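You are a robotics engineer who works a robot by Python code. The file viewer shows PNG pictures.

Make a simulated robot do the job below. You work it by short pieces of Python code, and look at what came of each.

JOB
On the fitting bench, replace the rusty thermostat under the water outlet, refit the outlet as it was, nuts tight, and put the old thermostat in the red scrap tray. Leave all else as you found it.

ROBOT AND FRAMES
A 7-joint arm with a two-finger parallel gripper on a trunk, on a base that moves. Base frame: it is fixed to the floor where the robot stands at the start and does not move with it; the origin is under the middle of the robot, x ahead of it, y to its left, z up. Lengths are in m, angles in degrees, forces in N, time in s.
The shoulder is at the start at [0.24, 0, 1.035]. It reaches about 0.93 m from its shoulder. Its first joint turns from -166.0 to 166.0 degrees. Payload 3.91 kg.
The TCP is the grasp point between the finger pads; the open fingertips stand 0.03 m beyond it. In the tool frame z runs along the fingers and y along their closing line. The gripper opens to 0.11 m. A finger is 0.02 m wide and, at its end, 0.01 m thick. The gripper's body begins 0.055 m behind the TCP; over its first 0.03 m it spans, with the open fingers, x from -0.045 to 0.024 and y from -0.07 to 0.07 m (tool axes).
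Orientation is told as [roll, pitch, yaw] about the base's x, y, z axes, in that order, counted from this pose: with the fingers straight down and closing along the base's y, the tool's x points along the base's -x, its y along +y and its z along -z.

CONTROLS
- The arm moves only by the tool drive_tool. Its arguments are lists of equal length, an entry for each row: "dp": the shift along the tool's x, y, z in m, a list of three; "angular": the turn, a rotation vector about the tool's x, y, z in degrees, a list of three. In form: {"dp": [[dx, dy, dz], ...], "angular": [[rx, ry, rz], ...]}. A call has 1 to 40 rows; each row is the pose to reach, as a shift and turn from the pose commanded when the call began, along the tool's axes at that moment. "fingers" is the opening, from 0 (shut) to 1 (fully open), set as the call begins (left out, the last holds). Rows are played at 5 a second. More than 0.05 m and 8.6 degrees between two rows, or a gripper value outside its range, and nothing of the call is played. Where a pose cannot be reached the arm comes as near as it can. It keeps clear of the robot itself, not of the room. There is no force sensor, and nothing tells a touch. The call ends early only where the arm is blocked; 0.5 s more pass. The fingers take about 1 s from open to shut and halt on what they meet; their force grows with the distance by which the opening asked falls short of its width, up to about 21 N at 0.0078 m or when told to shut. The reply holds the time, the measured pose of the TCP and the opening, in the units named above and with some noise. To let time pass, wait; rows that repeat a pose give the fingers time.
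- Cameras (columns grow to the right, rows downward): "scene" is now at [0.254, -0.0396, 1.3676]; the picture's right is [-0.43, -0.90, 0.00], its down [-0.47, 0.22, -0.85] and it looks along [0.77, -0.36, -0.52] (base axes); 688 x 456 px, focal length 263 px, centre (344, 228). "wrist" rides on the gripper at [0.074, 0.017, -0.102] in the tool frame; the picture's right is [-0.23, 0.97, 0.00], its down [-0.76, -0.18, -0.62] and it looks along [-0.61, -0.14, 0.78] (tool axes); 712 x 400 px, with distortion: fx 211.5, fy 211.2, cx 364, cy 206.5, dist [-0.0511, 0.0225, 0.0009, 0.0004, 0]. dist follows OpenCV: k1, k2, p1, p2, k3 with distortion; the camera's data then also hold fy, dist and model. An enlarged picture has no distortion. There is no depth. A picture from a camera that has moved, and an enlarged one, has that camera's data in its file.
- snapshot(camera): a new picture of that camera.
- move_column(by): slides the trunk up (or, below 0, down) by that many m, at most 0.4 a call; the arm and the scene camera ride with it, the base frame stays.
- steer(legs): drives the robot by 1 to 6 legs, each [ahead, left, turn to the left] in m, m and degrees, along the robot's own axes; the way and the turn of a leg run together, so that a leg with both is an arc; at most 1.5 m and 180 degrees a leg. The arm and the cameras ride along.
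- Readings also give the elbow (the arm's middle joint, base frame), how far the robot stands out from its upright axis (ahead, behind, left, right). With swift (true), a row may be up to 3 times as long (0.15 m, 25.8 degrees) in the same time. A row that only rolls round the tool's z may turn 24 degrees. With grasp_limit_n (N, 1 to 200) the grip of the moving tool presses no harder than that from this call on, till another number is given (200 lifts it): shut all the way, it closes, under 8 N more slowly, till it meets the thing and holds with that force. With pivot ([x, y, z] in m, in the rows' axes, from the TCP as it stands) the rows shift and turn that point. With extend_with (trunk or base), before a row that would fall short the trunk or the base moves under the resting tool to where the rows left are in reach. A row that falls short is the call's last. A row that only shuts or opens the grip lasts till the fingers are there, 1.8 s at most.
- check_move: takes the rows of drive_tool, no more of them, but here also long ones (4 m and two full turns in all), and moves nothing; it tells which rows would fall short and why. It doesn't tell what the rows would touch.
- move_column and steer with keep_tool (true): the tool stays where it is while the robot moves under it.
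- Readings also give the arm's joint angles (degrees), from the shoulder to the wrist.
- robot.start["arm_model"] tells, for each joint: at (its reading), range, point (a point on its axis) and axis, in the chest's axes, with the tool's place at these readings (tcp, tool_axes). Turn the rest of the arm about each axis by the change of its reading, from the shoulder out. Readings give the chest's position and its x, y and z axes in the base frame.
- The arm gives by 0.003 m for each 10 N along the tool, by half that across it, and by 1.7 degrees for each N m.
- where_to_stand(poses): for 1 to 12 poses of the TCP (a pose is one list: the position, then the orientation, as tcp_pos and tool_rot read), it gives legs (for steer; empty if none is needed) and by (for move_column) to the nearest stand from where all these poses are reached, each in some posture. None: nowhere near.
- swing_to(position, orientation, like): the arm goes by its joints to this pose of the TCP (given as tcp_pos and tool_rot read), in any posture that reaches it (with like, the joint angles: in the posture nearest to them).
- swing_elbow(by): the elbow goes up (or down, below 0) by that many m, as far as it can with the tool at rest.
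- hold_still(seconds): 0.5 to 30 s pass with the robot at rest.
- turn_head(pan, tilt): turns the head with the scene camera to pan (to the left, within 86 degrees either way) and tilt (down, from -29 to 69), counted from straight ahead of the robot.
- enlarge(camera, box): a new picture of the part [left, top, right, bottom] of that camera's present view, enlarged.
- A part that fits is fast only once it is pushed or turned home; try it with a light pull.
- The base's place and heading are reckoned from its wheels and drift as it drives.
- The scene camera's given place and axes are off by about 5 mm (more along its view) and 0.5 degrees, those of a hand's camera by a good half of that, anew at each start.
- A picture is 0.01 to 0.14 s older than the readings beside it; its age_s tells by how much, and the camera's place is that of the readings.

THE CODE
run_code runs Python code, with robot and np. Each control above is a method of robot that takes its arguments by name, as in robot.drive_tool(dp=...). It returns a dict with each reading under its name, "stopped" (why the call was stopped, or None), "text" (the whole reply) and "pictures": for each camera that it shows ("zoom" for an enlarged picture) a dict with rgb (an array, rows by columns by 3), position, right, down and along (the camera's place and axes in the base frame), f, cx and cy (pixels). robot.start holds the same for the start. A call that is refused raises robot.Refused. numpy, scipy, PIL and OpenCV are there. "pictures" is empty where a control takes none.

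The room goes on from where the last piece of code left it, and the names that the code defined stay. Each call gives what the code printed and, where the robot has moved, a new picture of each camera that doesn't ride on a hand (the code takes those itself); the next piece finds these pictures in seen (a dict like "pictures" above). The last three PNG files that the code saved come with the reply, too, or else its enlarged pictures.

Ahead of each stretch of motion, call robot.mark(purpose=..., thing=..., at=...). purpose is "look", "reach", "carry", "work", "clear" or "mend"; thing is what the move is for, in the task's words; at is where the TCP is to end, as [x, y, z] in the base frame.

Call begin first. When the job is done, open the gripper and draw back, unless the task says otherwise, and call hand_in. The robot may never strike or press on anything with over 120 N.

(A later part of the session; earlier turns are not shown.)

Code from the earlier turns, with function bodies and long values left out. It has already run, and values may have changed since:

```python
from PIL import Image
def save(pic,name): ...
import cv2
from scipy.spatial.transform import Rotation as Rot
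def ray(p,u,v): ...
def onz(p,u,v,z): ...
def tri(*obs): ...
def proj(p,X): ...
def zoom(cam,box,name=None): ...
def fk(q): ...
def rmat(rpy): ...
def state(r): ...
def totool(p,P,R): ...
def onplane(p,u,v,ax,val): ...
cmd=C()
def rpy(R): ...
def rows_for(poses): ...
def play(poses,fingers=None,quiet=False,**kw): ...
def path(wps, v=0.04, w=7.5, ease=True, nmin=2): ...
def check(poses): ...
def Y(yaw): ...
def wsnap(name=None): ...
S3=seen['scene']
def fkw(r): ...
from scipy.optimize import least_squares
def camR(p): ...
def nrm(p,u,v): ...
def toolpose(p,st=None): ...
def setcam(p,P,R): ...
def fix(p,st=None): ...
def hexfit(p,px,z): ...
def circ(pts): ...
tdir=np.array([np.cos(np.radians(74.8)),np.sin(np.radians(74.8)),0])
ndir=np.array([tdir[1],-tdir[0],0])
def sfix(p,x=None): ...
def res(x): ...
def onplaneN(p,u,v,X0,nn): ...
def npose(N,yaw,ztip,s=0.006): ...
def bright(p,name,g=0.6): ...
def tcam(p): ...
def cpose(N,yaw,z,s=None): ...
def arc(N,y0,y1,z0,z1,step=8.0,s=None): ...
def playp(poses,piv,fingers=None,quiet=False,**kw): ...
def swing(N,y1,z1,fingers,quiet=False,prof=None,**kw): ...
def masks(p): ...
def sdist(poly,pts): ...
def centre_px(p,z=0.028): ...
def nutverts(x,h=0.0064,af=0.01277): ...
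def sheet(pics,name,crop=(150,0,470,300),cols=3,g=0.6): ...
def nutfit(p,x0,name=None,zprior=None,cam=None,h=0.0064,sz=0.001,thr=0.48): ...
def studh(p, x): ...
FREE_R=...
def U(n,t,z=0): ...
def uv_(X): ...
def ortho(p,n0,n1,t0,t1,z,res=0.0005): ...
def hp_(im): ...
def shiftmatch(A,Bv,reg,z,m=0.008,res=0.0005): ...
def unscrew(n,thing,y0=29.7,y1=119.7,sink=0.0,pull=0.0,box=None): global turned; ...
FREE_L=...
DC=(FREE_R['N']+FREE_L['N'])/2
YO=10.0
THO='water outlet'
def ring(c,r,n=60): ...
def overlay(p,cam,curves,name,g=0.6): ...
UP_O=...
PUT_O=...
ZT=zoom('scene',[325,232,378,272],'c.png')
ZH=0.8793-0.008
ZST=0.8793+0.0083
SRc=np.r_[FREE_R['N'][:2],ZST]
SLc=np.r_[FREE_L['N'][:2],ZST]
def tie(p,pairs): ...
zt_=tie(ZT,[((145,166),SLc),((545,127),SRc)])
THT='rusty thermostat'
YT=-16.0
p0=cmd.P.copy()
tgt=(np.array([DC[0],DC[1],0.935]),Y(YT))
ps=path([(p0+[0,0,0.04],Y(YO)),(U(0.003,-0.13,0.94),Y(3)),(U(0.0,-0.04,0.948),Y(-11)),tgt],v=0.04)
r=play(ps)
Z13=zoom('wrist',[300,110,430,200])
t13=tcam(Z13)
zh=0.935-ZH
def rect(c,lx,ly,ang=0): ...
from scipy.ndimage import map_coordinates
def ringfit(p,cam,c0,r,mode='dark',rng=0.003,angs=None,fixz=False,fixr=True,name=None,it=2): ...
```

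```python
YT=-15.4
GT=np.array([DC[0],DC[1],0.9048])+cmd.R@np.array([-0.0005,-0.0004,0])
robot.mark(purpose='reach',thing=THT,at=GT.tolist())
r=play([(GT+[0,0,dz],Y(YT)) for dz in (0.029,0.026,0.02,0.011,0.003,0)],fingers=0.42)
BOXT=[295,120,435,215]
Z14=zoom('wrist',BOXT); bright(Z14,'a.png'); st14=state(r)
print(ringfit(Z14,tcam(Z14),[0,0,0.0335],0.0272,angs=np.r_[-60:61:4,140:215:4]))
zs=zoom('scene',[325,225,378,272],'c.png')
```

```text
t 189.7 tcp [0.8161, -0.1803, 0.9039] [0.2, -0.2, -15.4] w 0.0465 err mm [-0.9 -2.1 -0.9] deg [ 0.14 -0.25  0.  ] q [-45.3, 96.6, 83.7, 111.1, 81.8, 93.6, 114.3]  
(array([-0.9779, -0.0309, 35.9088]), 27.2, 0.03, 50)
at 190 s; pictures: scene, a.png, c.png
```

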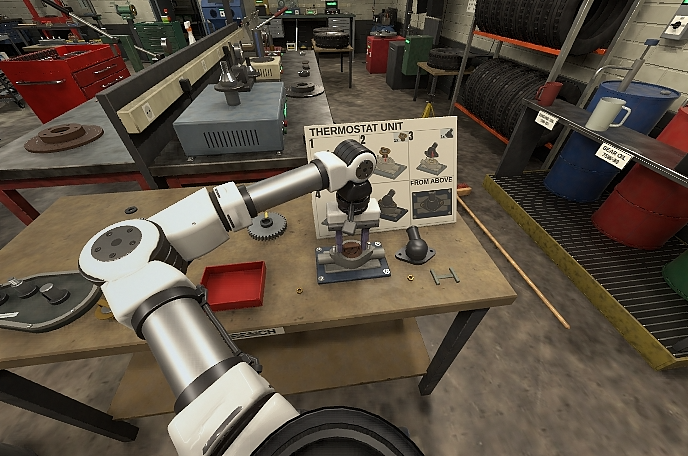

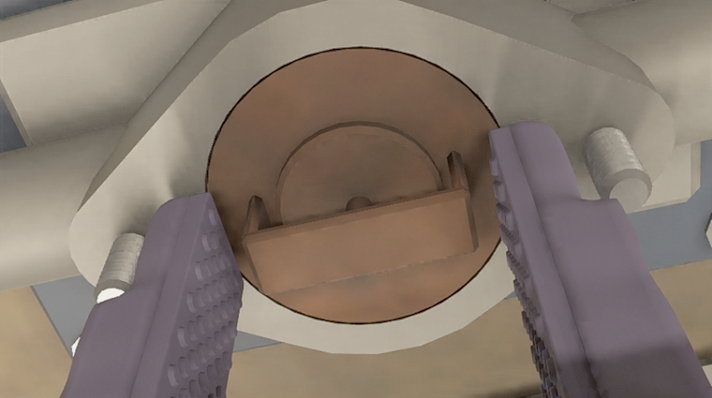

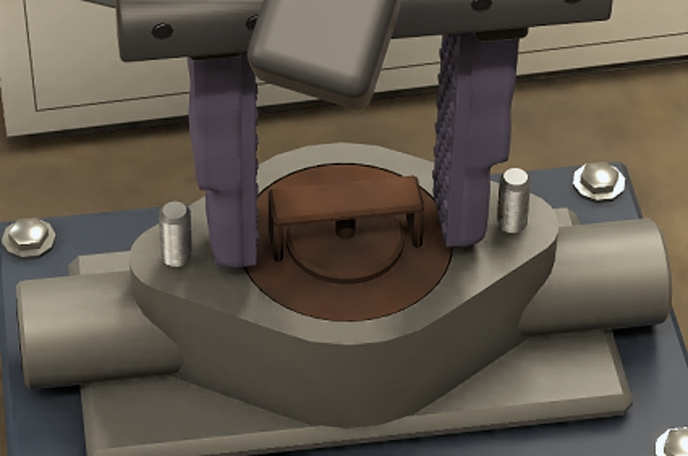

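```python
robot.mark(purpose='reach',thing=THT,at=GT.tolist())
r=play([(GT,Y(YT))],fingers=0)
REF_T=dict(P=cmd.P.copy(),R=cmd.R.copy(),st=state(r),z=zoom('wrist',BOXT),full=wsnap(),sc=zoom('scene',[325,225,378,272]),w=r['grip_width'])
print(ringfit(REF_T['z'],tcam(REF_T['z']),[0,0,0.035],0.0272,angs=np.r_[-60:61:4,150:205:4]))
bright(REF_T['z'],'a.png')
robot.mark(purpose='carry',thing=THT,at=(GT+[0,0,0.055]).tolist())
r=play([(GT+[0,0,dz],Y(YT)) for dz in (0.002,0.008,0.018,0.031,0.045,0.055)])
UP_T=dict(P=cmd.P.copy(),R=cmd.R.copy(),st=state(r),z=zoom('wrist',[295,90,435,215]),full=wsnap(),sc=zoom('scene',[325,210,378,272]))
bright(UP_T['z'],'b.png'); save(UP_T['sc'],'c.png')
```

```text
t 190.2 tcp [0.8161, -0.1803, 0.9038] [0.2, -0.2, -15.4] w 0.0375 err mm [-0.9 -2.1 -1. ] deg [ 0.14 -0.25  0.  ] q [-45.3, 96.5, 83.7, 111.1, 81.9, 93.6, 114.3]  
(array([-0.7988, -0.1052, 35.5188]), 27.2, 0.022, 45)
t 191.8 tcp [0.8176, -0.1789, 0.9564] [0.2, -0.2, -15.4] w 0.0375 err mm [ 0.6 -0.7 -3.4] deg [ 0.14 -0.25  0.  ] q [-44.9, 100.4, 78.6, 108.4, 76.7, 97.4, 115.3]
at 192 s; pictures: scene, a.png, b.png, c.png
```

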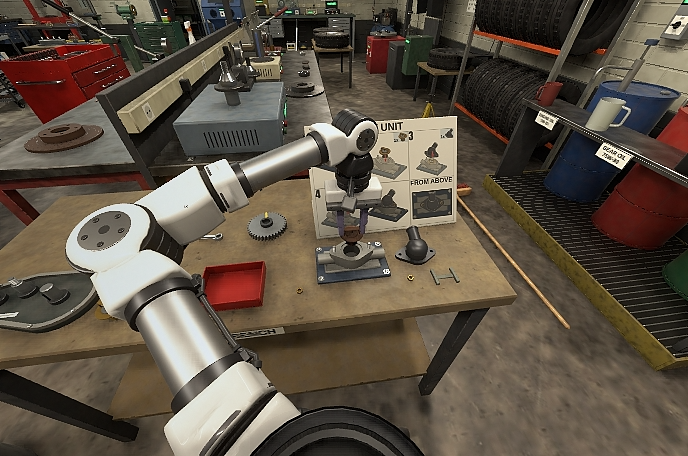

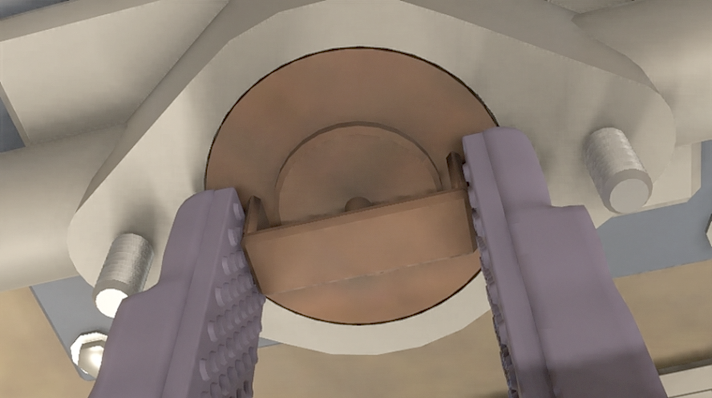

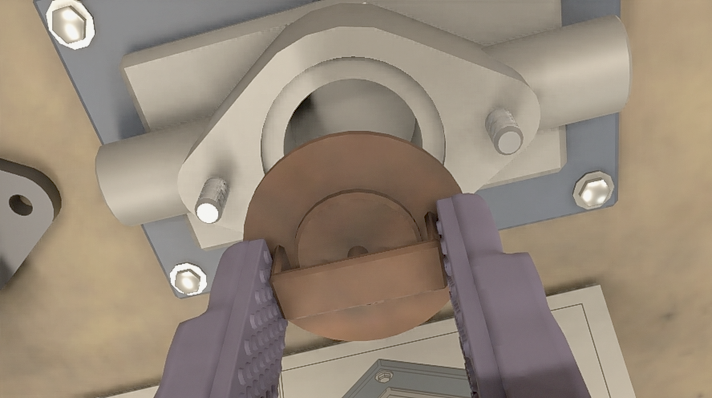

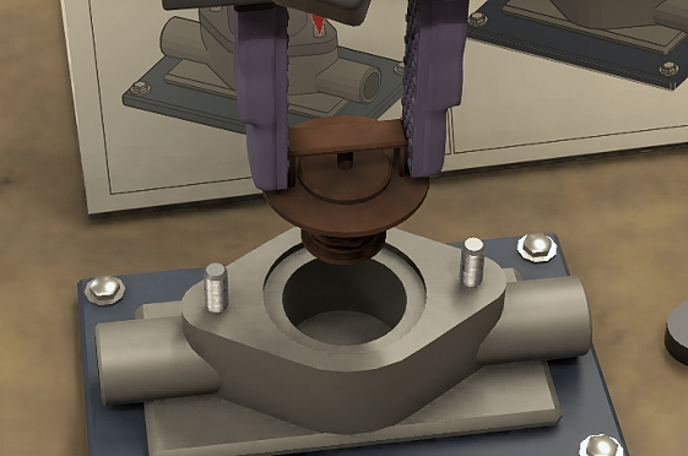

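```python
sc=tie(UP_T['sc'],[((215,270),SLc),((474,245),SRc)])
def onvert(p,u,v,xy):
    o,d=ray(p,u,v); s=((np.array(xy)[:2]-o[:2])@d[:2])/(d[:2]@d[:2]); return o+s*d
vd=np.array([DC[0],DC[1],0])-sc['position']*[1,1,0]; vd/=np.linalg.norm(vd)
print('flange front top',onvert(sc,346,233,DC-0.027*vd),'bottom front',onvert(sc,345,267,DC-0.0145*vd))
TIE=sc['position']-sfix(UP_T['sc'])['position']
def stie(p):
    q=sfix(p); q['position']=q['position']+TIE; return q
ztray=zoom('scene',[185,250,280,320],'a.png')
print(ztray['f'])
Image.fromarray(np.asarray(S3['rgb'])[270:340,60:165]).resize((840,560),Image.BICUBIC).save('b.png')
zw=zoom('wrist',[480,0,712,180],'c.png')
```

```text
tie shift [0.2125 2.6399 0.7709] [ 4.9 -0.1  5.1 -0.1  0.1  0.7  0.2]
flange front top [ 0.7921 -0.1664  0.9255] bottom front [ 0.8035 -0.1716  0.8979]
1715.2
at 192 s; pictures: a.png, b.png, c.png
```

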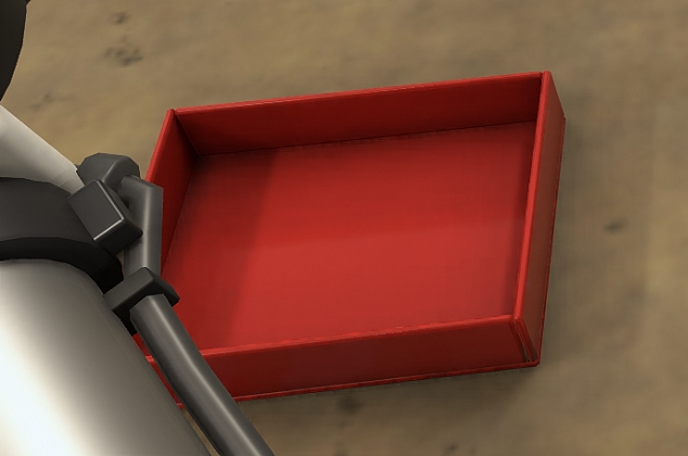

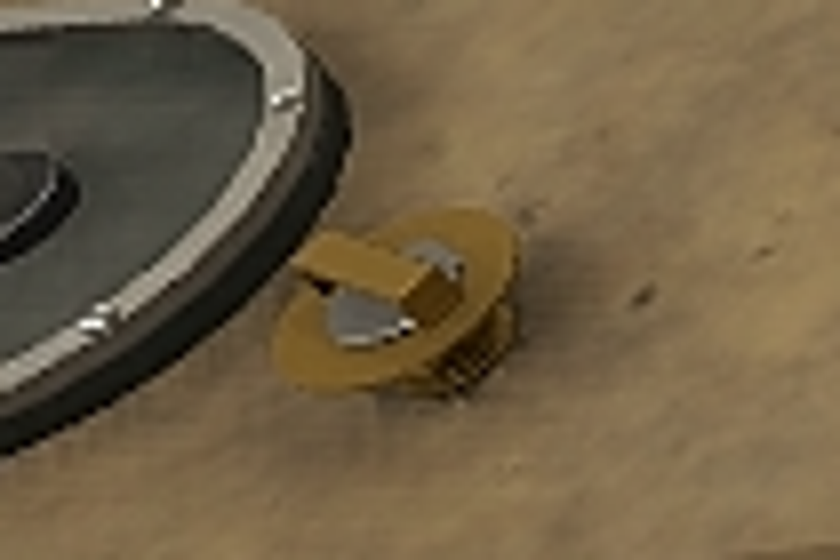

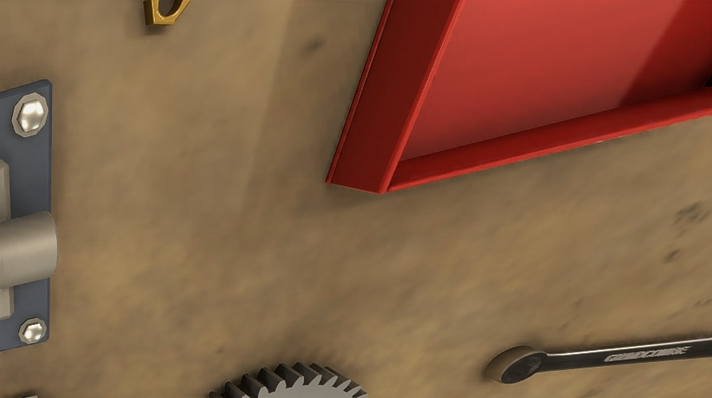

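```python
zt2=stie(ztray)
A_=onz(zt2,538,366,0.8196); print('FR bottom',uv_(A_)); top=onvert(zt2,517,318,A_); print('rim',top[2])
cs_=[onz(zt2,*uv,top[2]) for uv in [(517,318),(548,72),(170,109)]]; print([uv_(c) for c in cs_])
B_=onz(zt2,546,75,top[2]); print('floor',onvert(zt2,535,122,B_+0.001*tdir-0.002*ndir)[2])
TRAY=(cs_[0]+cs_[2])/2; print('tray',TRAY,uv_(TRAY))
s3=sfix(S3); s3['position']=s3['position']+np.array([-0.0006,0.003,0.0013])
def px(u,v): return (60+u/8,270+v/8)
zfl=0.8196+0.0276
fl=[onz(s3,*px(*uv),zfl) for uv in [(275,350),(300,385),(360,390),(440,350),(515,270),(505,220),(450,208),(390,225)]]
c_,r_=circ(fl); print('new',c_,r_,uv_(np.r_[c_,0]))
br=[onz(s3,*px(*uv),zfl+0.015) for uv in [(292,262),(325,232),(432,267),(400,302)]]; print(np.array(br),np.mean(br,0))
d=(br[0]+br[1]-br[2]-br[3])/2; print(np.linalg.norm(d),np.degrees(np.arctan2(d[1],d[0])))
NEW=np.r_[c_,zfl]
```

```text
FR bottom [-0.0961  0.217   0.8196]
rim 0.8490958619732437
[array([-0.0964,  0.2177,  0.8491]), array([0.0119, 0.2179, 0.8491]), array([0.0121, 0.355 , 0.8491])]
floor 0.8281027094258925
tray [0.8503 0.1082 0.8491] [-0.0421  0.2864  0.8491]
new [0.8816 0.3503] 0.027067068116841987 [-0.0754  0.5282  0.    ]
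[[0.8896 0.3677 0.8622]
 [0.8969 0.3621 0.8622]
 [0.8737 0.3339 0.8622]
 [0.865  0.3392 0.8622]] [0.8813 0.3507 0.8622]
0.03712728368219708 49.92694875709351
at 192 s; pictures: none, as the robot has not moved
```

```python
def simq(poses,q=None,r=None):
    r=cmd.last if r is None else r
    q=np.array(r['joint angles'],float) if q is None else q.copy()
    A=np.array(r['chest axes']).T; c=np.array(r['chest position'])
    for P_,R_ in poses:
        for it in range(6):
            p,R,_=fk(q); e=np.r_[A.T@(P_-c)-p,Rot.from_matrix(A.T@R_@R.T).as_rotvec()]
            J=np.zeros((6,7))
            for j in range(7):
                dq=q.copy(); dq[j]+=0.01; p2,R2,_=fk(dq); J[:,j]=np.r_[p2-p,Rot.from_matrix(R2@R.T).as_rotvec()]/0.01
            q=q+np.linalg.pinv(J)@e
    return q.round(1),(c+A@fk(q)[2][3]).round(3)
tp=np.array([TRAY[0],TRAY[1],0.8865])
ps=path([(U(-0.008,0.08,0.965),Y(-16)),(U(-0.035,0.235,0.955),Y(-18)),(tp+[0,0,0.03],Y(-20))],v=0.042,ease=False)
ps=[(cmd.P+(ps[0][0]-cmd.P)*0.4,cmd.R)]+ps+[(tp+[0,0,dz],Y(-20)) for dz in (0.012,0.003,0.0)]
print(check(ps),simq(ps))
for P_,R_ in ps: print(uv_(P_))
psT=ps
for yw in (-40,140):
    ex=ps+[(tp+(NEW+[0,0,0.034]-tp)*k,Y(-20+(yw+20)*k)) for k in np.linspace(0.1,1,10)]
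    print(yw,check(ex),simq(ex))
```

```text
every row is in reach (array([-81.5,  89. ,  81. , 111.6,  87.6,  98.7, 155.1]), array([0.574, 0.334, 1.035]))
[-0.0006  0.0162  0.9612]
[-0.0028  0.0387  0.9633]
[-0.0074  0.0761  0.965 ]
[-0.0134  0.1139  0.9646]
[-0.0203  0.1523  0.963 ]
[-0.0273  0.19    0.9603]
[-0.0335  0.2255  0.9563]
[-0.0383  0.2574  0.9443]
[-0.0421  0.2864  0.9165]
[-0.0421  0.2864  0.8985]
[-0.0421  0.2864  0.8895]
[-0.0421  0.2864  0.8865]
-40 would fall short: row 16, 17, 18, 19, 20, 21, 22 (row 16: joint 7 at its end (1 is at the shoulder); short by 0.024 m and 2.0 degrees; another posture of the arm reaches the last pose; with extend_with the robot looks for a place from which the rows are in reach) (array([-90.2,  89.3,  81.7,  82.4,  91.8,  98.1, 213.3]), array([0.524, 0.357, 1.037]))
140 every row is in reach (array([-90.3,  90.1,  82.6,  82.4,  90.9,  97.3,  33.3]), array([0.523, 0.357, 1.041]))
at 192 s; pictures: scene
```

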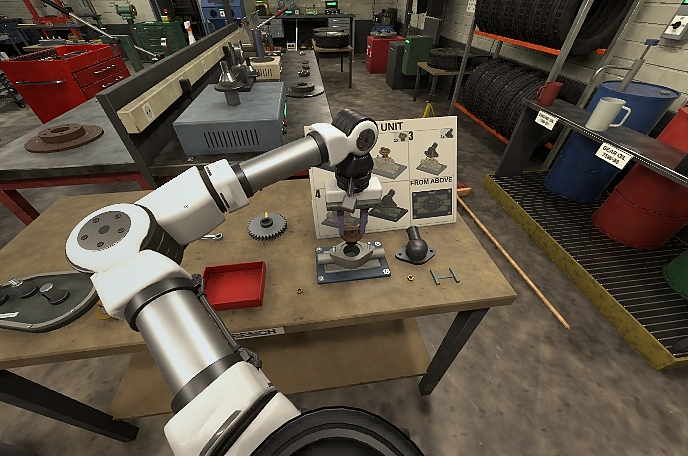

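```python
yws=np.r_[-12,-5,3,11,19,27,35,43,51,57,60,60]
ps=[(P_,Y(yw)) for (P_,_),yw in zip(psT,yws)]
print(check(ps))
robot.mark(purpose='carry',thing=THT,at=tp.tolist())
r=play(ps)
a=zoom('wrist',BOXT); bright(a,'a.png')
zs=zoom('scene',[185,240,280,320],'c.png')
```

```text
every row is in reach
t 194.7 tcp [0.8498, 0.1078, 0.8854] [0.1, 0.1, 59.6] w 0.0375 err mm [-0.5 -0.4 -1.1] deg [-0.04  0.14 -0.4 ] q [-82.1, 95.6, 85.7, 111.7, 83.1, 92.0, 75.7]
at 195 s; pictures: scene, a.png, c.png
```

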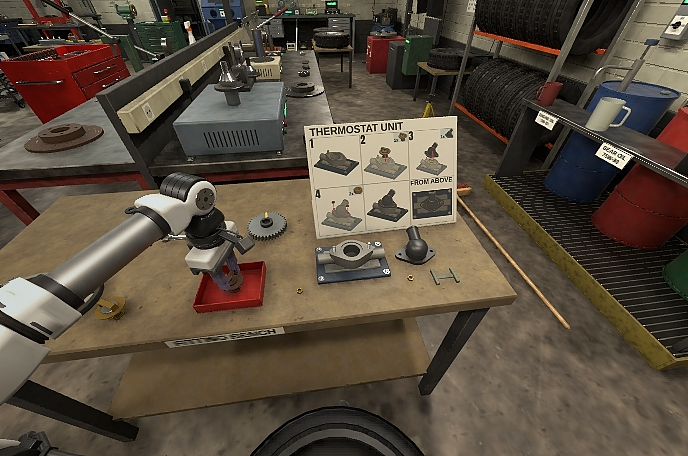

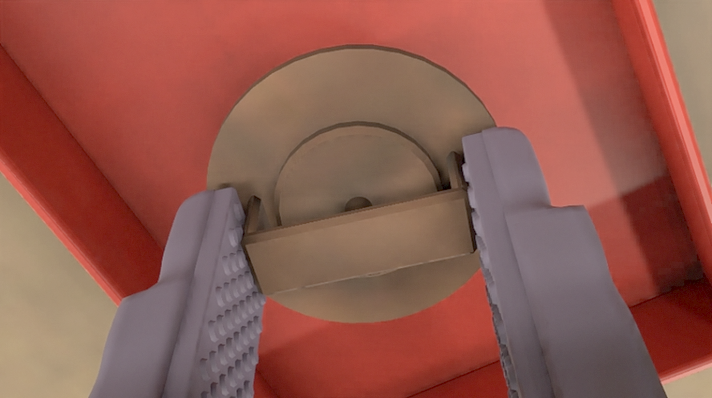

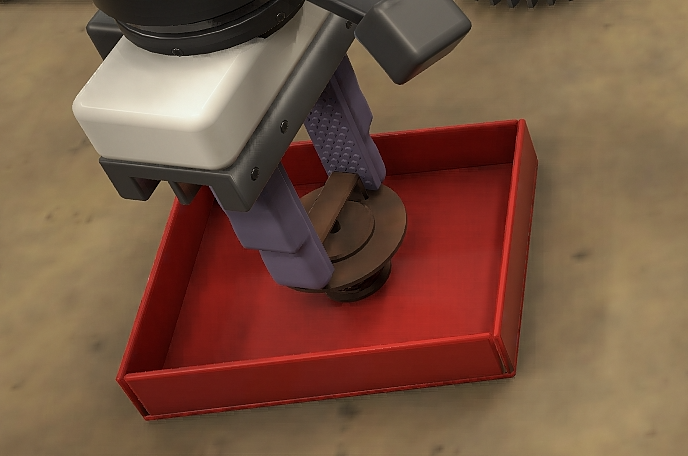

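```python
robot.mark(purpose='clear',thing=THT,at=cmd.P.tolist())
r=play([(cmd.P.copy(),cmd.R.copy())],fingers=0.47)
a=zoom('wrist',BOXT); bright(a,'a.png')
ZN=zoom('scene',[80,285,140,330],'c.png')
```

```text
t 195.4 tcp [0.8498, 0.1078, 0.8853] [0.1, 0.1, 60.1] w 0.0517 err mm [-0.5 -0.4 -1.2] deg [-0.04  0.14  0.1 ] q [-82.1, 95.6, 85.7, 111.7, 83.1, 92.0, 75.2]
at 195 s; pictures: scene, a.png, c.png
```

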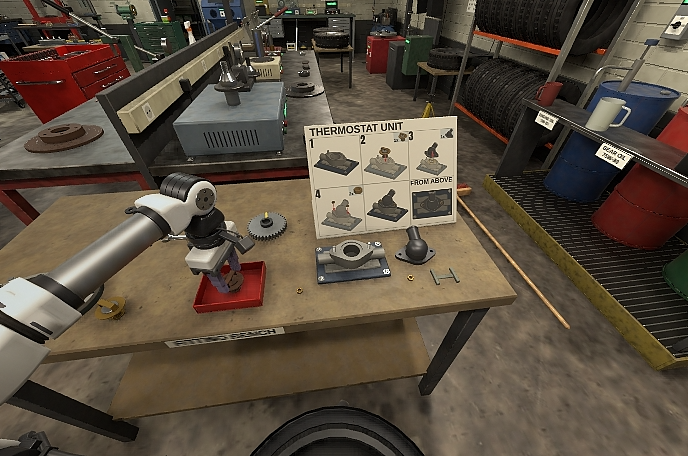

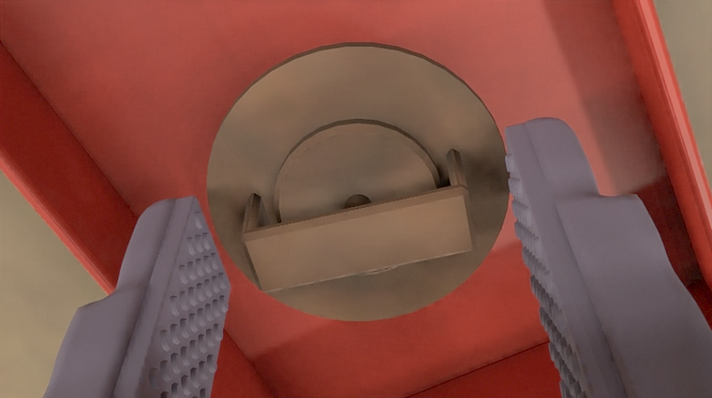

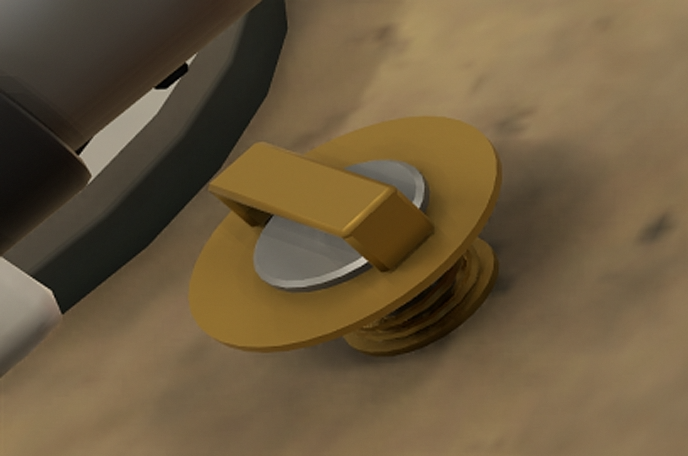

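```python
zn=stie(ZN); zfl=0.8472
br=np.array([onz(zn,*uv,zfl+0.015) for uv in [(208,187),(259,142),(393,187),(345,236)]]); d=(br[0]+br[1]-br[2]-br[3])/2; print(br.mean(0),np.linalg.norm(d),np.degrees(np.arctan2(d[1],d[0])))
NEW=np.r_[br.mean(0)[:2],zfl]; YN=np.degrees(np.arctan2(d[1],d[0]))+90
THN='new thermostat'
p0=cmd.P.copy(); tgt=(np.array([NEW[0],NEW[1],0.915]),Y(YN))
ps=path([(p0+[0,0,0.028],Y(62)),(p0*0.75+tgt[0]*0.25+[0,0,0.04],Y(80)),(p0*0.15+tgt[0]*0.85+[0,0,0.022],Y(YN-12)),tgt],v=0.042,w=8)
print(len(ps),check(ps))
robot.mark(purpose='reach',thing=THN,at=tgt[0].tolist())
r=play(ps); st15=state(r)
Z15=zoom('wrist',[300,105,430,200]); bright(Z15,'a.png')
```

```text
[0.8819 0.35   0.8622] 0.0369109658137923 50.00163869529741
13 every row is in reach
t 198.5 tcp [0.8812, 0.3494, 0.9143] [0.1, -0.1, 140.0] w 0.0517 err mm [-0.7 -0.6 -0.7] deg [-0.01  0.14 -0.  ] q [-90.5, 99.4, 88.5, 81.5, 80.8, 92.8, 33.9]
at 198 s; pictures: scene, a.png
```

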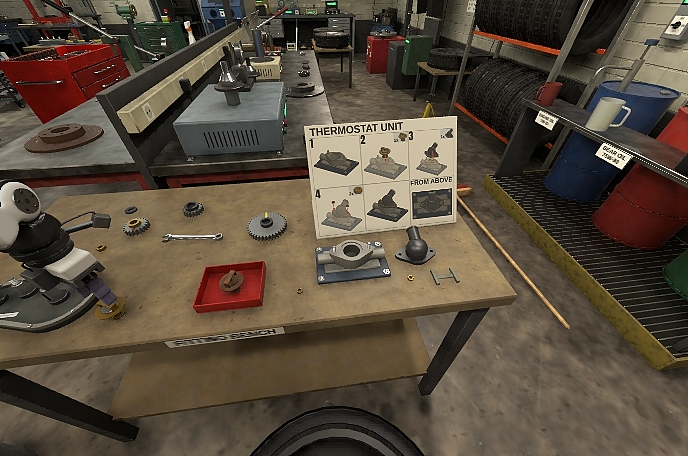

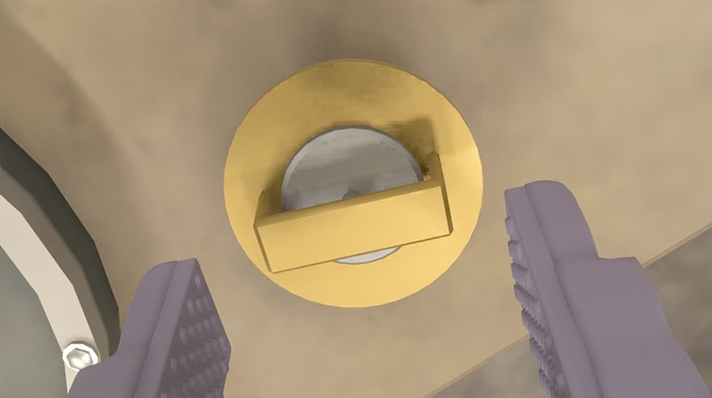

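```python
t15=tcam(Z15)
print('old free',ringfit(a,tcam(a),[0,0,0.036],0.027,mode='edge',angs=np.r_[60:301:4],rng=0.002))
print('new',ringfit(Z15,t15,[-0.001,-0.001,0.068],0.027,mode='sat',angs=np.r_[60:301:4],name='a.png'))
print([onz(t15,*uv,0.053).round(4) for uv in [(258,229),(442,186),(450,236),(271,273)]])
```

```text
old free (array([-0.5387, -0.1614, 35.8421]), 27.0, 0.07, 61)
new (array([-1.0837, -1.1295, 65.5013]), 27.0, 0.041, 61)
[array([ 0.002 , -0.0197,  0.053 ]), array([0.0025, 0.017 , 0.053 ]), array([-0.0082,  0.0168,  0.053 ]), array([-0.0079, -0.02  ,  0.053 ])]
at 198 s; pictures: a.png
```

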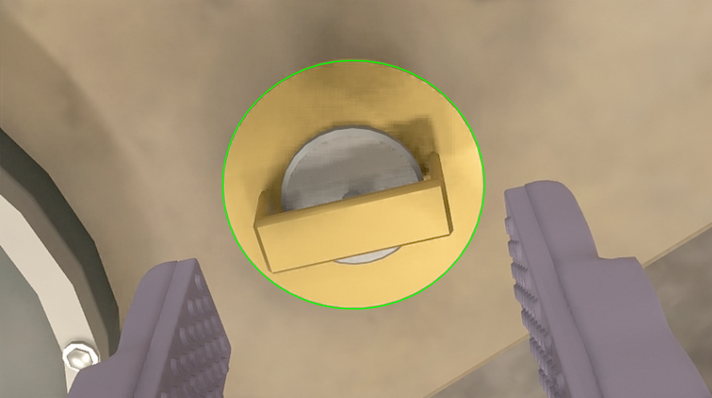

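```python
GN=cmd.P+cmd.R@np.array([-0.0016,-0.0012,0.0325]); YN=140.6
robot.mark(purpose='reach',thing=THN,at=GN.tolist())
r=play([(GN+[0,0,dz],Y(YN)) for dz in (0.022,0.011,0.003,0)],fingers=0.44)
a0=zoom('wrist',BOXT); print(ringfit(a0,tcam(a0),[0,0,0.035],0.027,mode='edge',angs=np.r_[-60:61:4,130:231:4],rng=0.002,name='a.png'))
```

```text
t 199.6 tcp [0.8808, 0.3515, 0.8821] [0.1, -0.1, 140.6] w 0.0485 err mm [-0.7 -0.5 -0.4] deg [-0.01  0.14  0.  ] q [-90.8, 97.1, 90.6, 82.5, 82.8, 90.3, 33.1]  
(array([-0.767 , -0.9888, 35.6449]), 27.0, 0.115, 57)
at 200 s; pictures: scene, a.png
```

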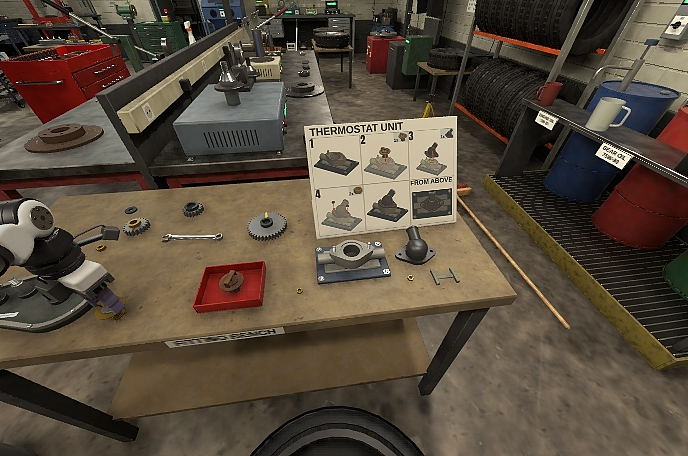

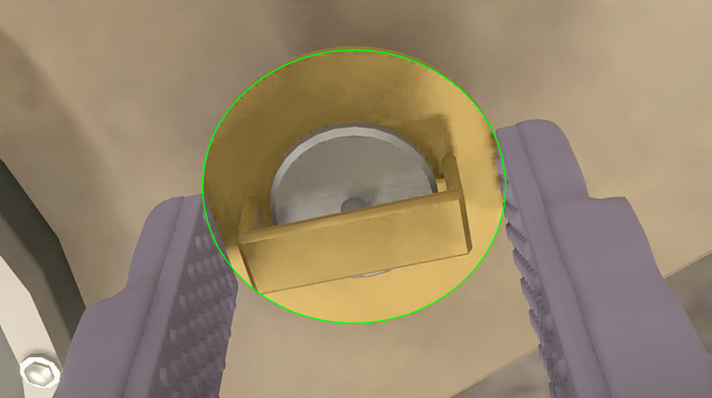

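```python
robot.mark(purpose='reach',thing=THN,at=GN.tolist())
r=play([(GN,Y(YN))],fingers=0)
a1=zoom('wrist',BOXT); print(ringfit(a1,tcam(a1),[0,0,0.035],0.027,mode='edge',angs=np.r_[-60:61:4,150:211:4],rng=0.002,name='b.png'))
if 0.036<r['grip_width']<0.039:
    p0=cmd.P.copy(); top=GT+[0,0,0.05]
    ps=path([(p0+[0,0,0.03],Y(YN-5)),(p0*0.8+top*0.2+[0,0,0.05],Y(YN-38)),(p0*0.2+top*0.8+[0,0,0.028],Y(22)),(top+[0,0,0.004],Y(YT+1))],v=0.042,w=8.2,ease=False)
    ps=[(p0+[0,0,0.008],Y(YN))]+ps+[(GT+[0,0,dz],Y(YT)) for dz in (0.04,0.025,0.013,0.008)]
    print(len(ps),check(ps),simq(ps))
    for P_,R_ in ps: print(uv_(P_),rpy(R_)[2].round(0))
```

```text
t 200.8 tcp [0.881, 0.3493, 0.8831] [0.1, -0.1, 140.6] w 0.0377 err mm [-0.5 -2.7  0.6] deg [-0.01  0.14  0.  ] q [-90.9, 97.1, 90.6, 82.7, 82.8, 90.3, 33.0]  
(array([-0.8979, -0.1416, 34.8758]), 27.0, 0.13, 47)
25 every row is in reach (array([-45.5,  96.9,  82.5, 110.6,  80.9,  94.5, 114.8]), array([0.724, 0.17 , 1.084]))
[-0.076   0.5298  0.8905] 141.0
[-0.0759  0.5291  0.9163] 134.0
[-0.0738  0.5147  0.9287] 126.0
[-0.0698  0.4872  0.9372] 118.0
[-0.065   0.4544  0.943 ] 110.0
[-0.0605  0.4237  0.947 ] 102.0
[-0.0564  0.3955  0.9505] 95.0
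[-0.0521  0.3654  0.9538] 87.0
[-0.0475  0.3339  0.9568] 79.0
[-0.0428  0.3015  0.9595] 71.0
[-0.038   0.2687  0.9619] 64.0
[-0.0333  0.236   0.964 ] 56.0
[-0.0286  0.2038  0.9657] 48.0
[-0.0241  0.1727  0.967 ] 40.0
[-0.0198  0.1431  0.9679] 32.0
[-0.0158  0.1155  0.9683] 25.0
[-0.0121  0.0901  0.9681] 17.0
[-0.0086  0.0662  0.9668] 9.0
[-0.0053  0.0435  0.9647] 1.0
[-0.0022  0.0218  0.962 ] -7.0
[0.0008 0.0013 0.9588] -14.0
[0.0008 0.0013 0.9448] -15.0
[0.0008 0.0013 0.9298] -15.0
[0.0008 0.0013 0.9178] -15.0
[0.0008 0.0013 0.9128] -15.0
at 201 s; pictures: scene, b.png
```

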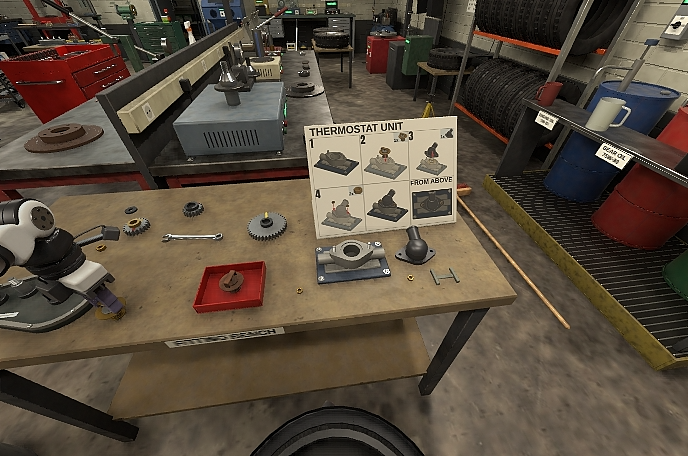

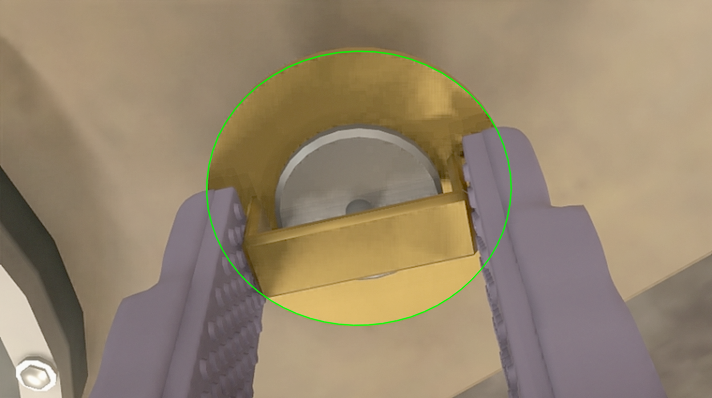

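```python
robot.mark(purpose='carry',thing=THN,at=(GT+[0,0,0.008]).tolist())
r=play(ps); st16=state(r)
Z16=zoom('wrist',BOXT); bright(Z16,'a.png')
S16=zoom('scene',[325,225,378,272],'c.png')
bright(REF_T['z'],'b.png')
```

```text
t 206.2 tcp [0.8172, -0.1779, 0.9117] [-0.1, 0.0, -15.4] w 0.0377 err mm [ 0.2  0.3 -1.1] deg [-0.1   0.03  0.  ] q [-45.5, 96.9, 82.1, 110.5, 80.7, 94.9, 114.9]
at 206 s; pictures: scene, a.png, c.png, b.png
```

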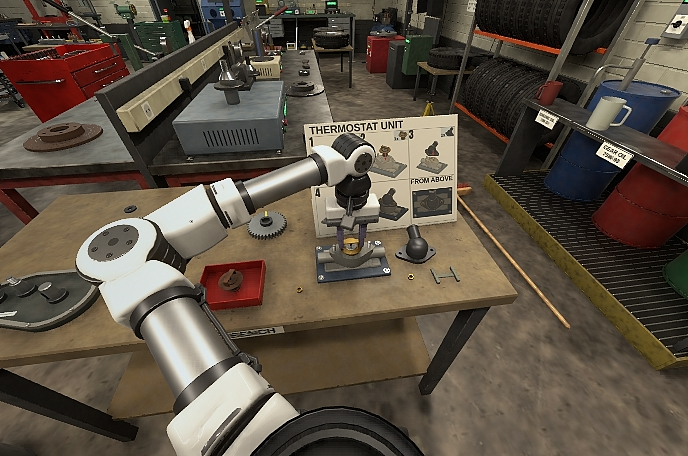

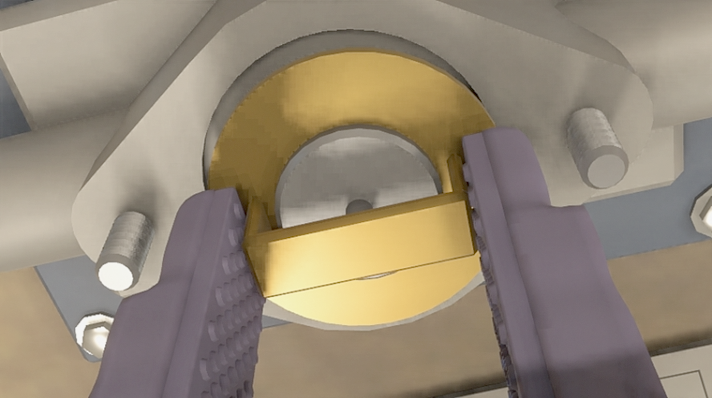

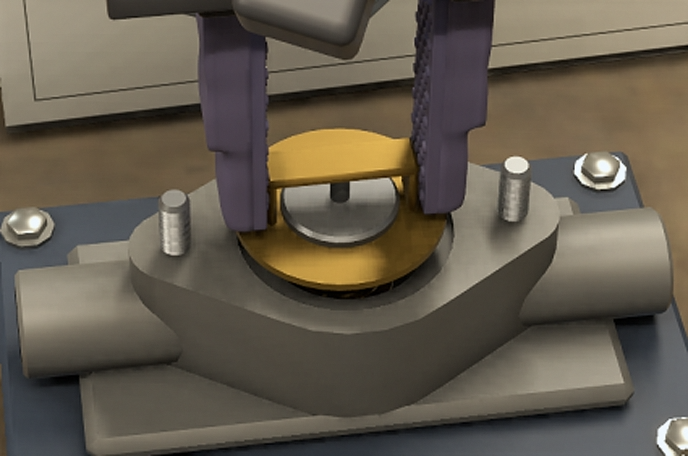

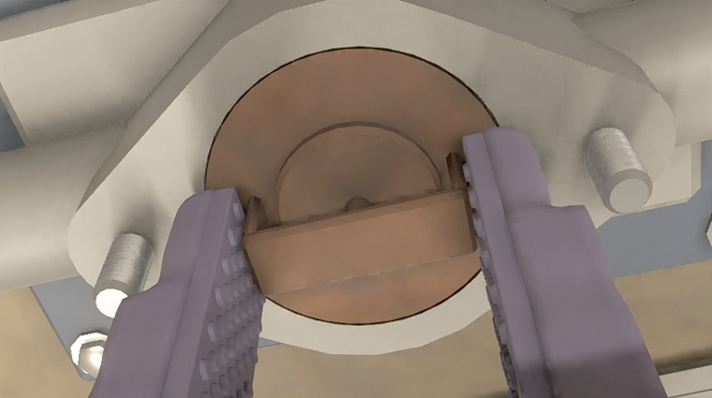

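```python
def studs(p,ua,ub,z0,angsa=None,angsb=None):
    t=tcam(p); z=z0
    for k in range(2):
        A_=ringfit(p,t,onz(t,*ua,z),0.0029,mode='edge',rng=0.0007,fixz=True,angs=angsa)[0]/1e3
        B_=ringfit(p,t,onz(t,*ub,z),0.0029,mode='edge',rng=0.0007,fixz=True,angs=angsb)[0]/1e3
        ua=proj(t,A_)[0]; ub=proj(t,B_)[0]
        cz=t['position'][2]; z=cz+(z-cz)*0.086/np.linalg.norm(A_-B_)
    A_=onz(t,*ua,z);B_=onz(t,*ub,z); d=B_-A_
    return ((A_+B_)/2*1e3).round(2),round(np.degrees(np.arctan2(d[0],d[1])),2),ua.round(1),ub.round(1)
print('now',studs(Z16,(118,275),(607,171),0.026))
print('ref',studs(REF_T['z'],(112,302),(629,194),0.018,angsa=np.r_[-100:60:5]))
for nm,p in [('now',Z16),('old held',UP_T['z']),('ref',REF_T['z'])]:
    print(nm,ringfit(p,tcam(p),[-0.0008,0,0.035],0.027,mode='edge',angs=np.r_[150:211:3,-60:61:3],rng=0.0012))
print('rim',ringfit(Z16,tcam(Z16),[0,0,0.043],0.0276,mode='up',angs=np.r_[-70:71:3],rng=0.002,fixz=True,name='a.png'))
```

```text
now (array([-0.37, -1.53, 26.31]), np.float64(0.43), array([115.7, 276.7]), array([606.3, 171.5]))
ref (array([-0.48,  0.02, 17.53]), np.float64(0.28), array([113.3, 303.2]), array([629.4, 196.2]))
now (array([-1.0788, -0.1327, 35.0643]), 27.0, 0.046, 62)
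old held (array([ 0.2337,  0.3055, 34.1391]), 27.0, 0.12, 62)
ref (array([ 0.5605,  0.2171, 32.7238]), 27.0, 0.04, 62)
rim (array([-0.4062, -1.469 , 43.    ]), 27.6, 0.048, 47)
at 206 s; pictures: a.png
```

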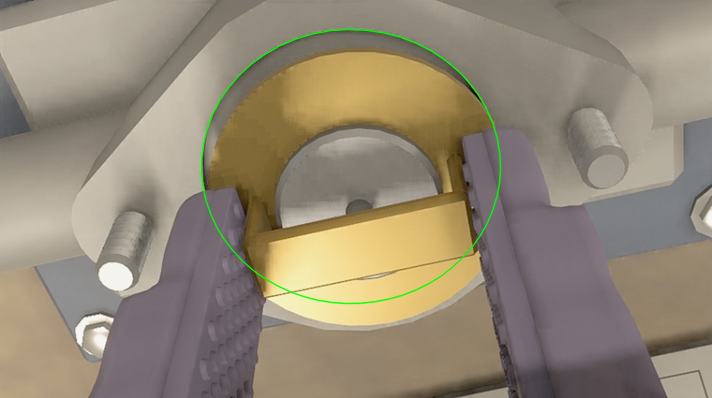

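```python
P1=cmd.P+cmd.R@np.array([0.0003,-0.0013,0.0053])
robot.mark(purpose='carry',thing=THN,at=P1.tolist())
r=play([(cmd.P+cmd.R@np.array([0.0003,-0.0013,0.003]),Y(YT)),(P1,Y(YT))])
Z17=zoom('wrist',BOXT); bright(Z17,'a.png')
tA=tcam(Z17); ua=proj(tA,[-0.0008,-0.043,0.021])[0]; ub=proj(tA,[-0.0005,0.043,0.021])[0]; print(ua,ub)
S17=zoom('scene',[325,225,378,272],'c.png')
```

```text
t 206.9 tcp [0.8159, -0.1787, 0.9071] [0.0, 0.0, -15.4] w 0.0377 err mm [-0.5  0.7 -0.4] deg [0. 0. 0.] q [-45.3, 96.5, 82.6, 110.7, 81.2, 94.5, 114.7]  
[117.7454 292.2421] [623.9088 187.1335]
at 207 s; pictures: scene, a.png, c.png
```

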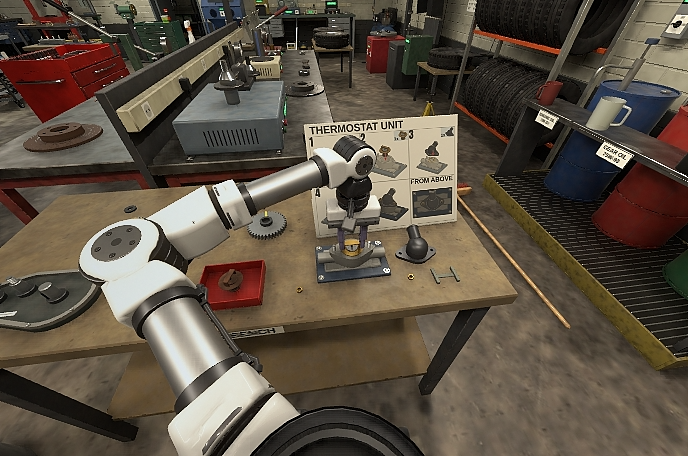

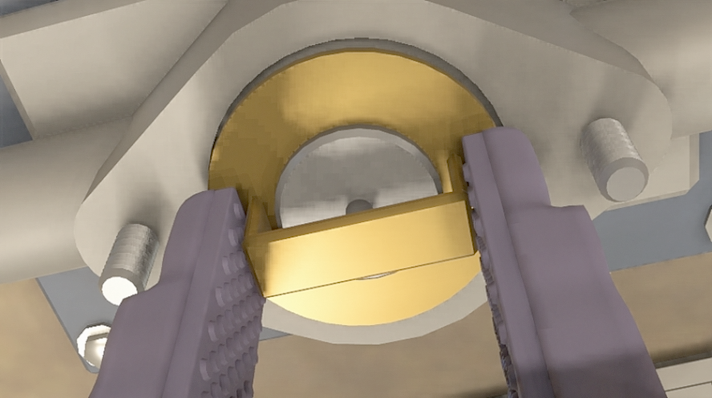

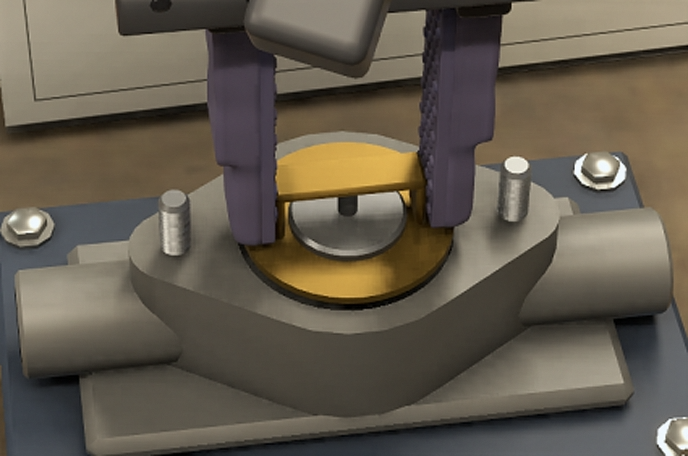

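```python
c,ang,_,_=studs(Z17,(119,291),(626,184),0.021,angsa=np.r_[-120:90:5]); print(c,ang)
dx=np.clip((c[0]+0.8)/1e3,-0.0006,0.0006); dy=np.clip((c[1]+0.05)/1e3,-0.0006,0.0006); dz=(c[2]-17.5)/1e3
P2=cmd.P+cmd.R@np.array([dx,dy,dz+0.002])
robot.mark(purpose='work',thing=THN,at=P2.tolist())
r=play([(cmd.P+cmd.R@np.array([dx,dy,0.0015]),Y(YT)),(cmd.P+cmd.R@np.array([dx,dy,dz]),Y(YT)),(P2,Y(YT))])
Z18=zoom('wrist',BOXT); bright(Z18,'a.png')
print(studs(Z18,(113,303),(629,195),0.018,angsa=np.r_[-100:60:5]))
S18=zoom('scene',[325,225,378,272],'c.png')
```

```text
[-0.39  0.34 21.05] 0.39
t 207.7 tcp [0.8161, -0.1791, 0.9032] [0.1, 0.0, -15.5] w 0.0377 err mm [ 0.  -0.2  1.2] deg [ 0.1  -0.03 -0.1 ] q [-45.2, 96.4, 83.0, 110.8, 81.6, 94.3, 114.5]  
(array([-0.66,  0.35, 17.79]), np.float64(0.41), array([116.1, 303.2]), array([631.2, 195.5]))
at 208 s; pictures: scene, a.png, c.png
```

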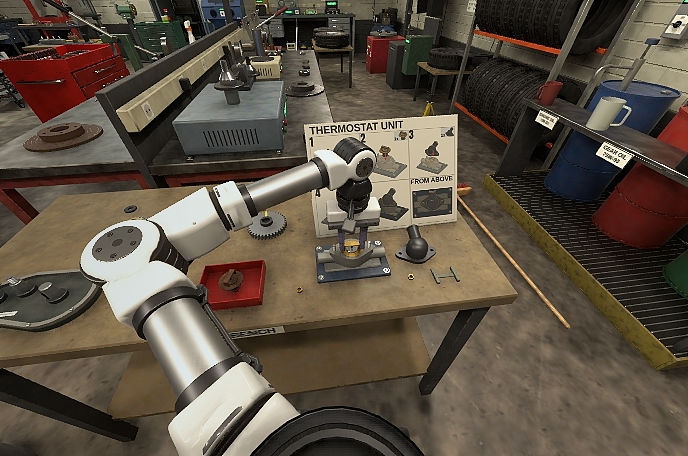

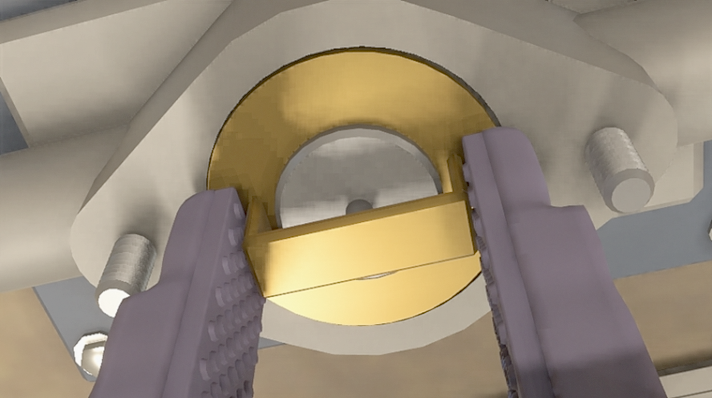

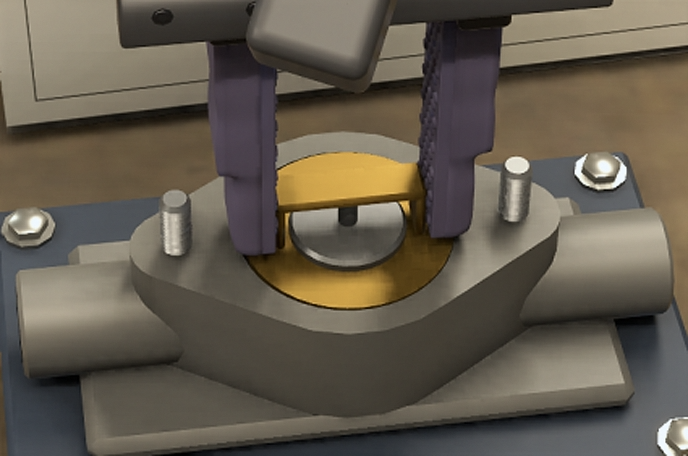

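```python
p0=cmd.P.copy()
ps=[(p0,cmd.R)]+[(p0+[0,0,dz],cmd.R) for dz in (0.006,0.018,0.03)]
robot.mark(purpose='clear',thing=THN,at=ps[-1][0].tolist())
r=play(ps,fingers=0.42)
Z19=zoom('wrist',[300,110,430,200]); bright(Z19,'a.png')
PO=PUT_O['P']+[0,0,0.0002]
ps=path([(U(0.001,-0.06,0.945),Y(-7)),(U(0.005,-0.15,0.93),Y(7)),(PO+[0,0,0.03],Y(YO))],v=0.04,ease=False)
ps=[(cmd.P+(ps[0][0]-cmd.P)*0.4,cmd.R)]+ps+[(PO+[0,0,dz],Y(YO)) for dz in (0.014,0.004,0.0)]
print(len(ps),check(ps))
for P_,R_ in ps: print(uv_(P_),rpy(R_)[2].round(0))
S19=zoom('scene',[325,225,378,272],'c.png')
```

```text
t 209.5 tcp [0.8147, -0.1784, 0.9319] [0.1, 0.0, -15.5] w 0.0466 err mm [-1.4  0.5 -0.1] deg [ 0.1  -0.03 -0.1 ] q [-45.2, 98.4, 80.2, 110.2, 78.8, 96.2, 114.6]  
9 every row is in reach
[ 0.0003 -0.015   0.9364] -15.0
[ 0.0005 -0.038   0.943 ] -10.0
[ 0.0017 -0.0776  0.9444] -4.0
[ 0.0038 -0.1205  0.939 ] 2.0
[ 0.005  -0.1525  0.9283] 7.0
[ 0.005  -0.17    0.8913] 10.0
[ 0.005  -0.17    0.8753] 10.0
[ 0.005  -0.17    0.8653] 10.0
[ 0.005  -0.17    0.8613] 10.0
at 209 s; pictures: scene, a.png, c.png
```

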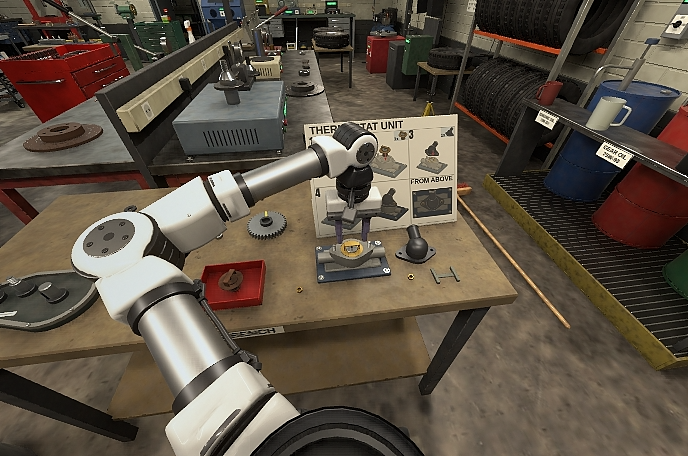

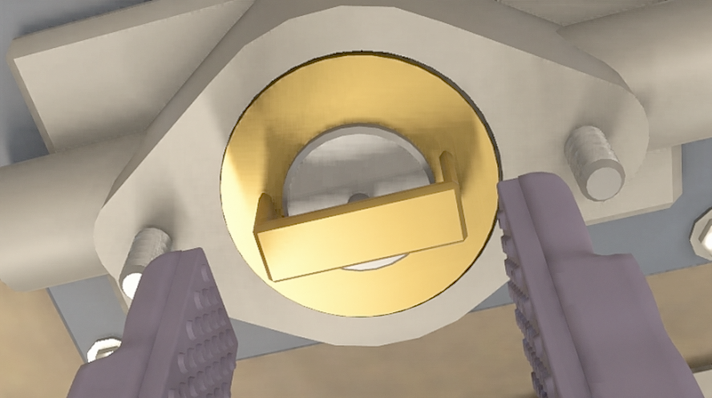

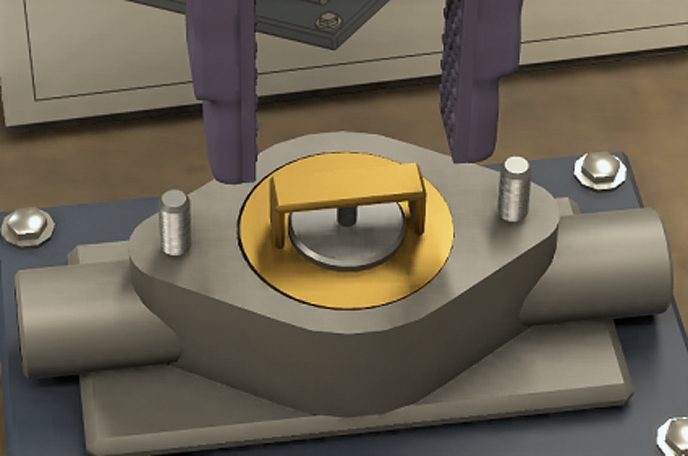

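```python
ps=ps[:4]+[(U(0.005,-0.152,0.931),Y(7)),(U(0.005,-0.168,0.912),Y(YO)),(PO+[0,0,0.028],Y(YO))]+ps[-3:]
robot.mark(purpose='reach',thing=THO,at=PO.tolist())
r=play(ps,fingers=0.62)
a=zoom('wrist',[280,130,340,185]); bright(a,'a.png')
def holefit(p,z=0.0335,c0=(0.0181,-0.0389)): return ringfit(p,tcam(p),[c0[0],c0[1],z],0.0043,mode='up',rng=0.002,fixz=True,it=3)
print('ref',holefit(UP_O['zs']),'left open',holefit(PUT_O['open']),'now',holefit(a))
az=zoom('wrist',[270,100,460,230]); bright(az,'b.png')
```

```text
t 211.9 tcp [0.7767, -0.3461, 0.8602] [0.2, 0.2, 9.9] w 0.0684 err mm [ 0.6 -1.5 -1.1] deg [ 0.16  0.23 -0.1 ] q [-19.7, 97.1, 91.4, 98.1, 83.0, 87.8, 77.4]  
ref (array([ 18.0188, -38.9762,  33.5   ]), 4.3, 0.048, 72) left open (array([ 17.6581, -39.5817,  33.5   ]), 4.3, 0.072, 72) now (array([ 18.0777, -40.3737,  33.5   ]), 4.3, 0.084, 72)
at 212 s; pictures: scene, a.png, b.png
```

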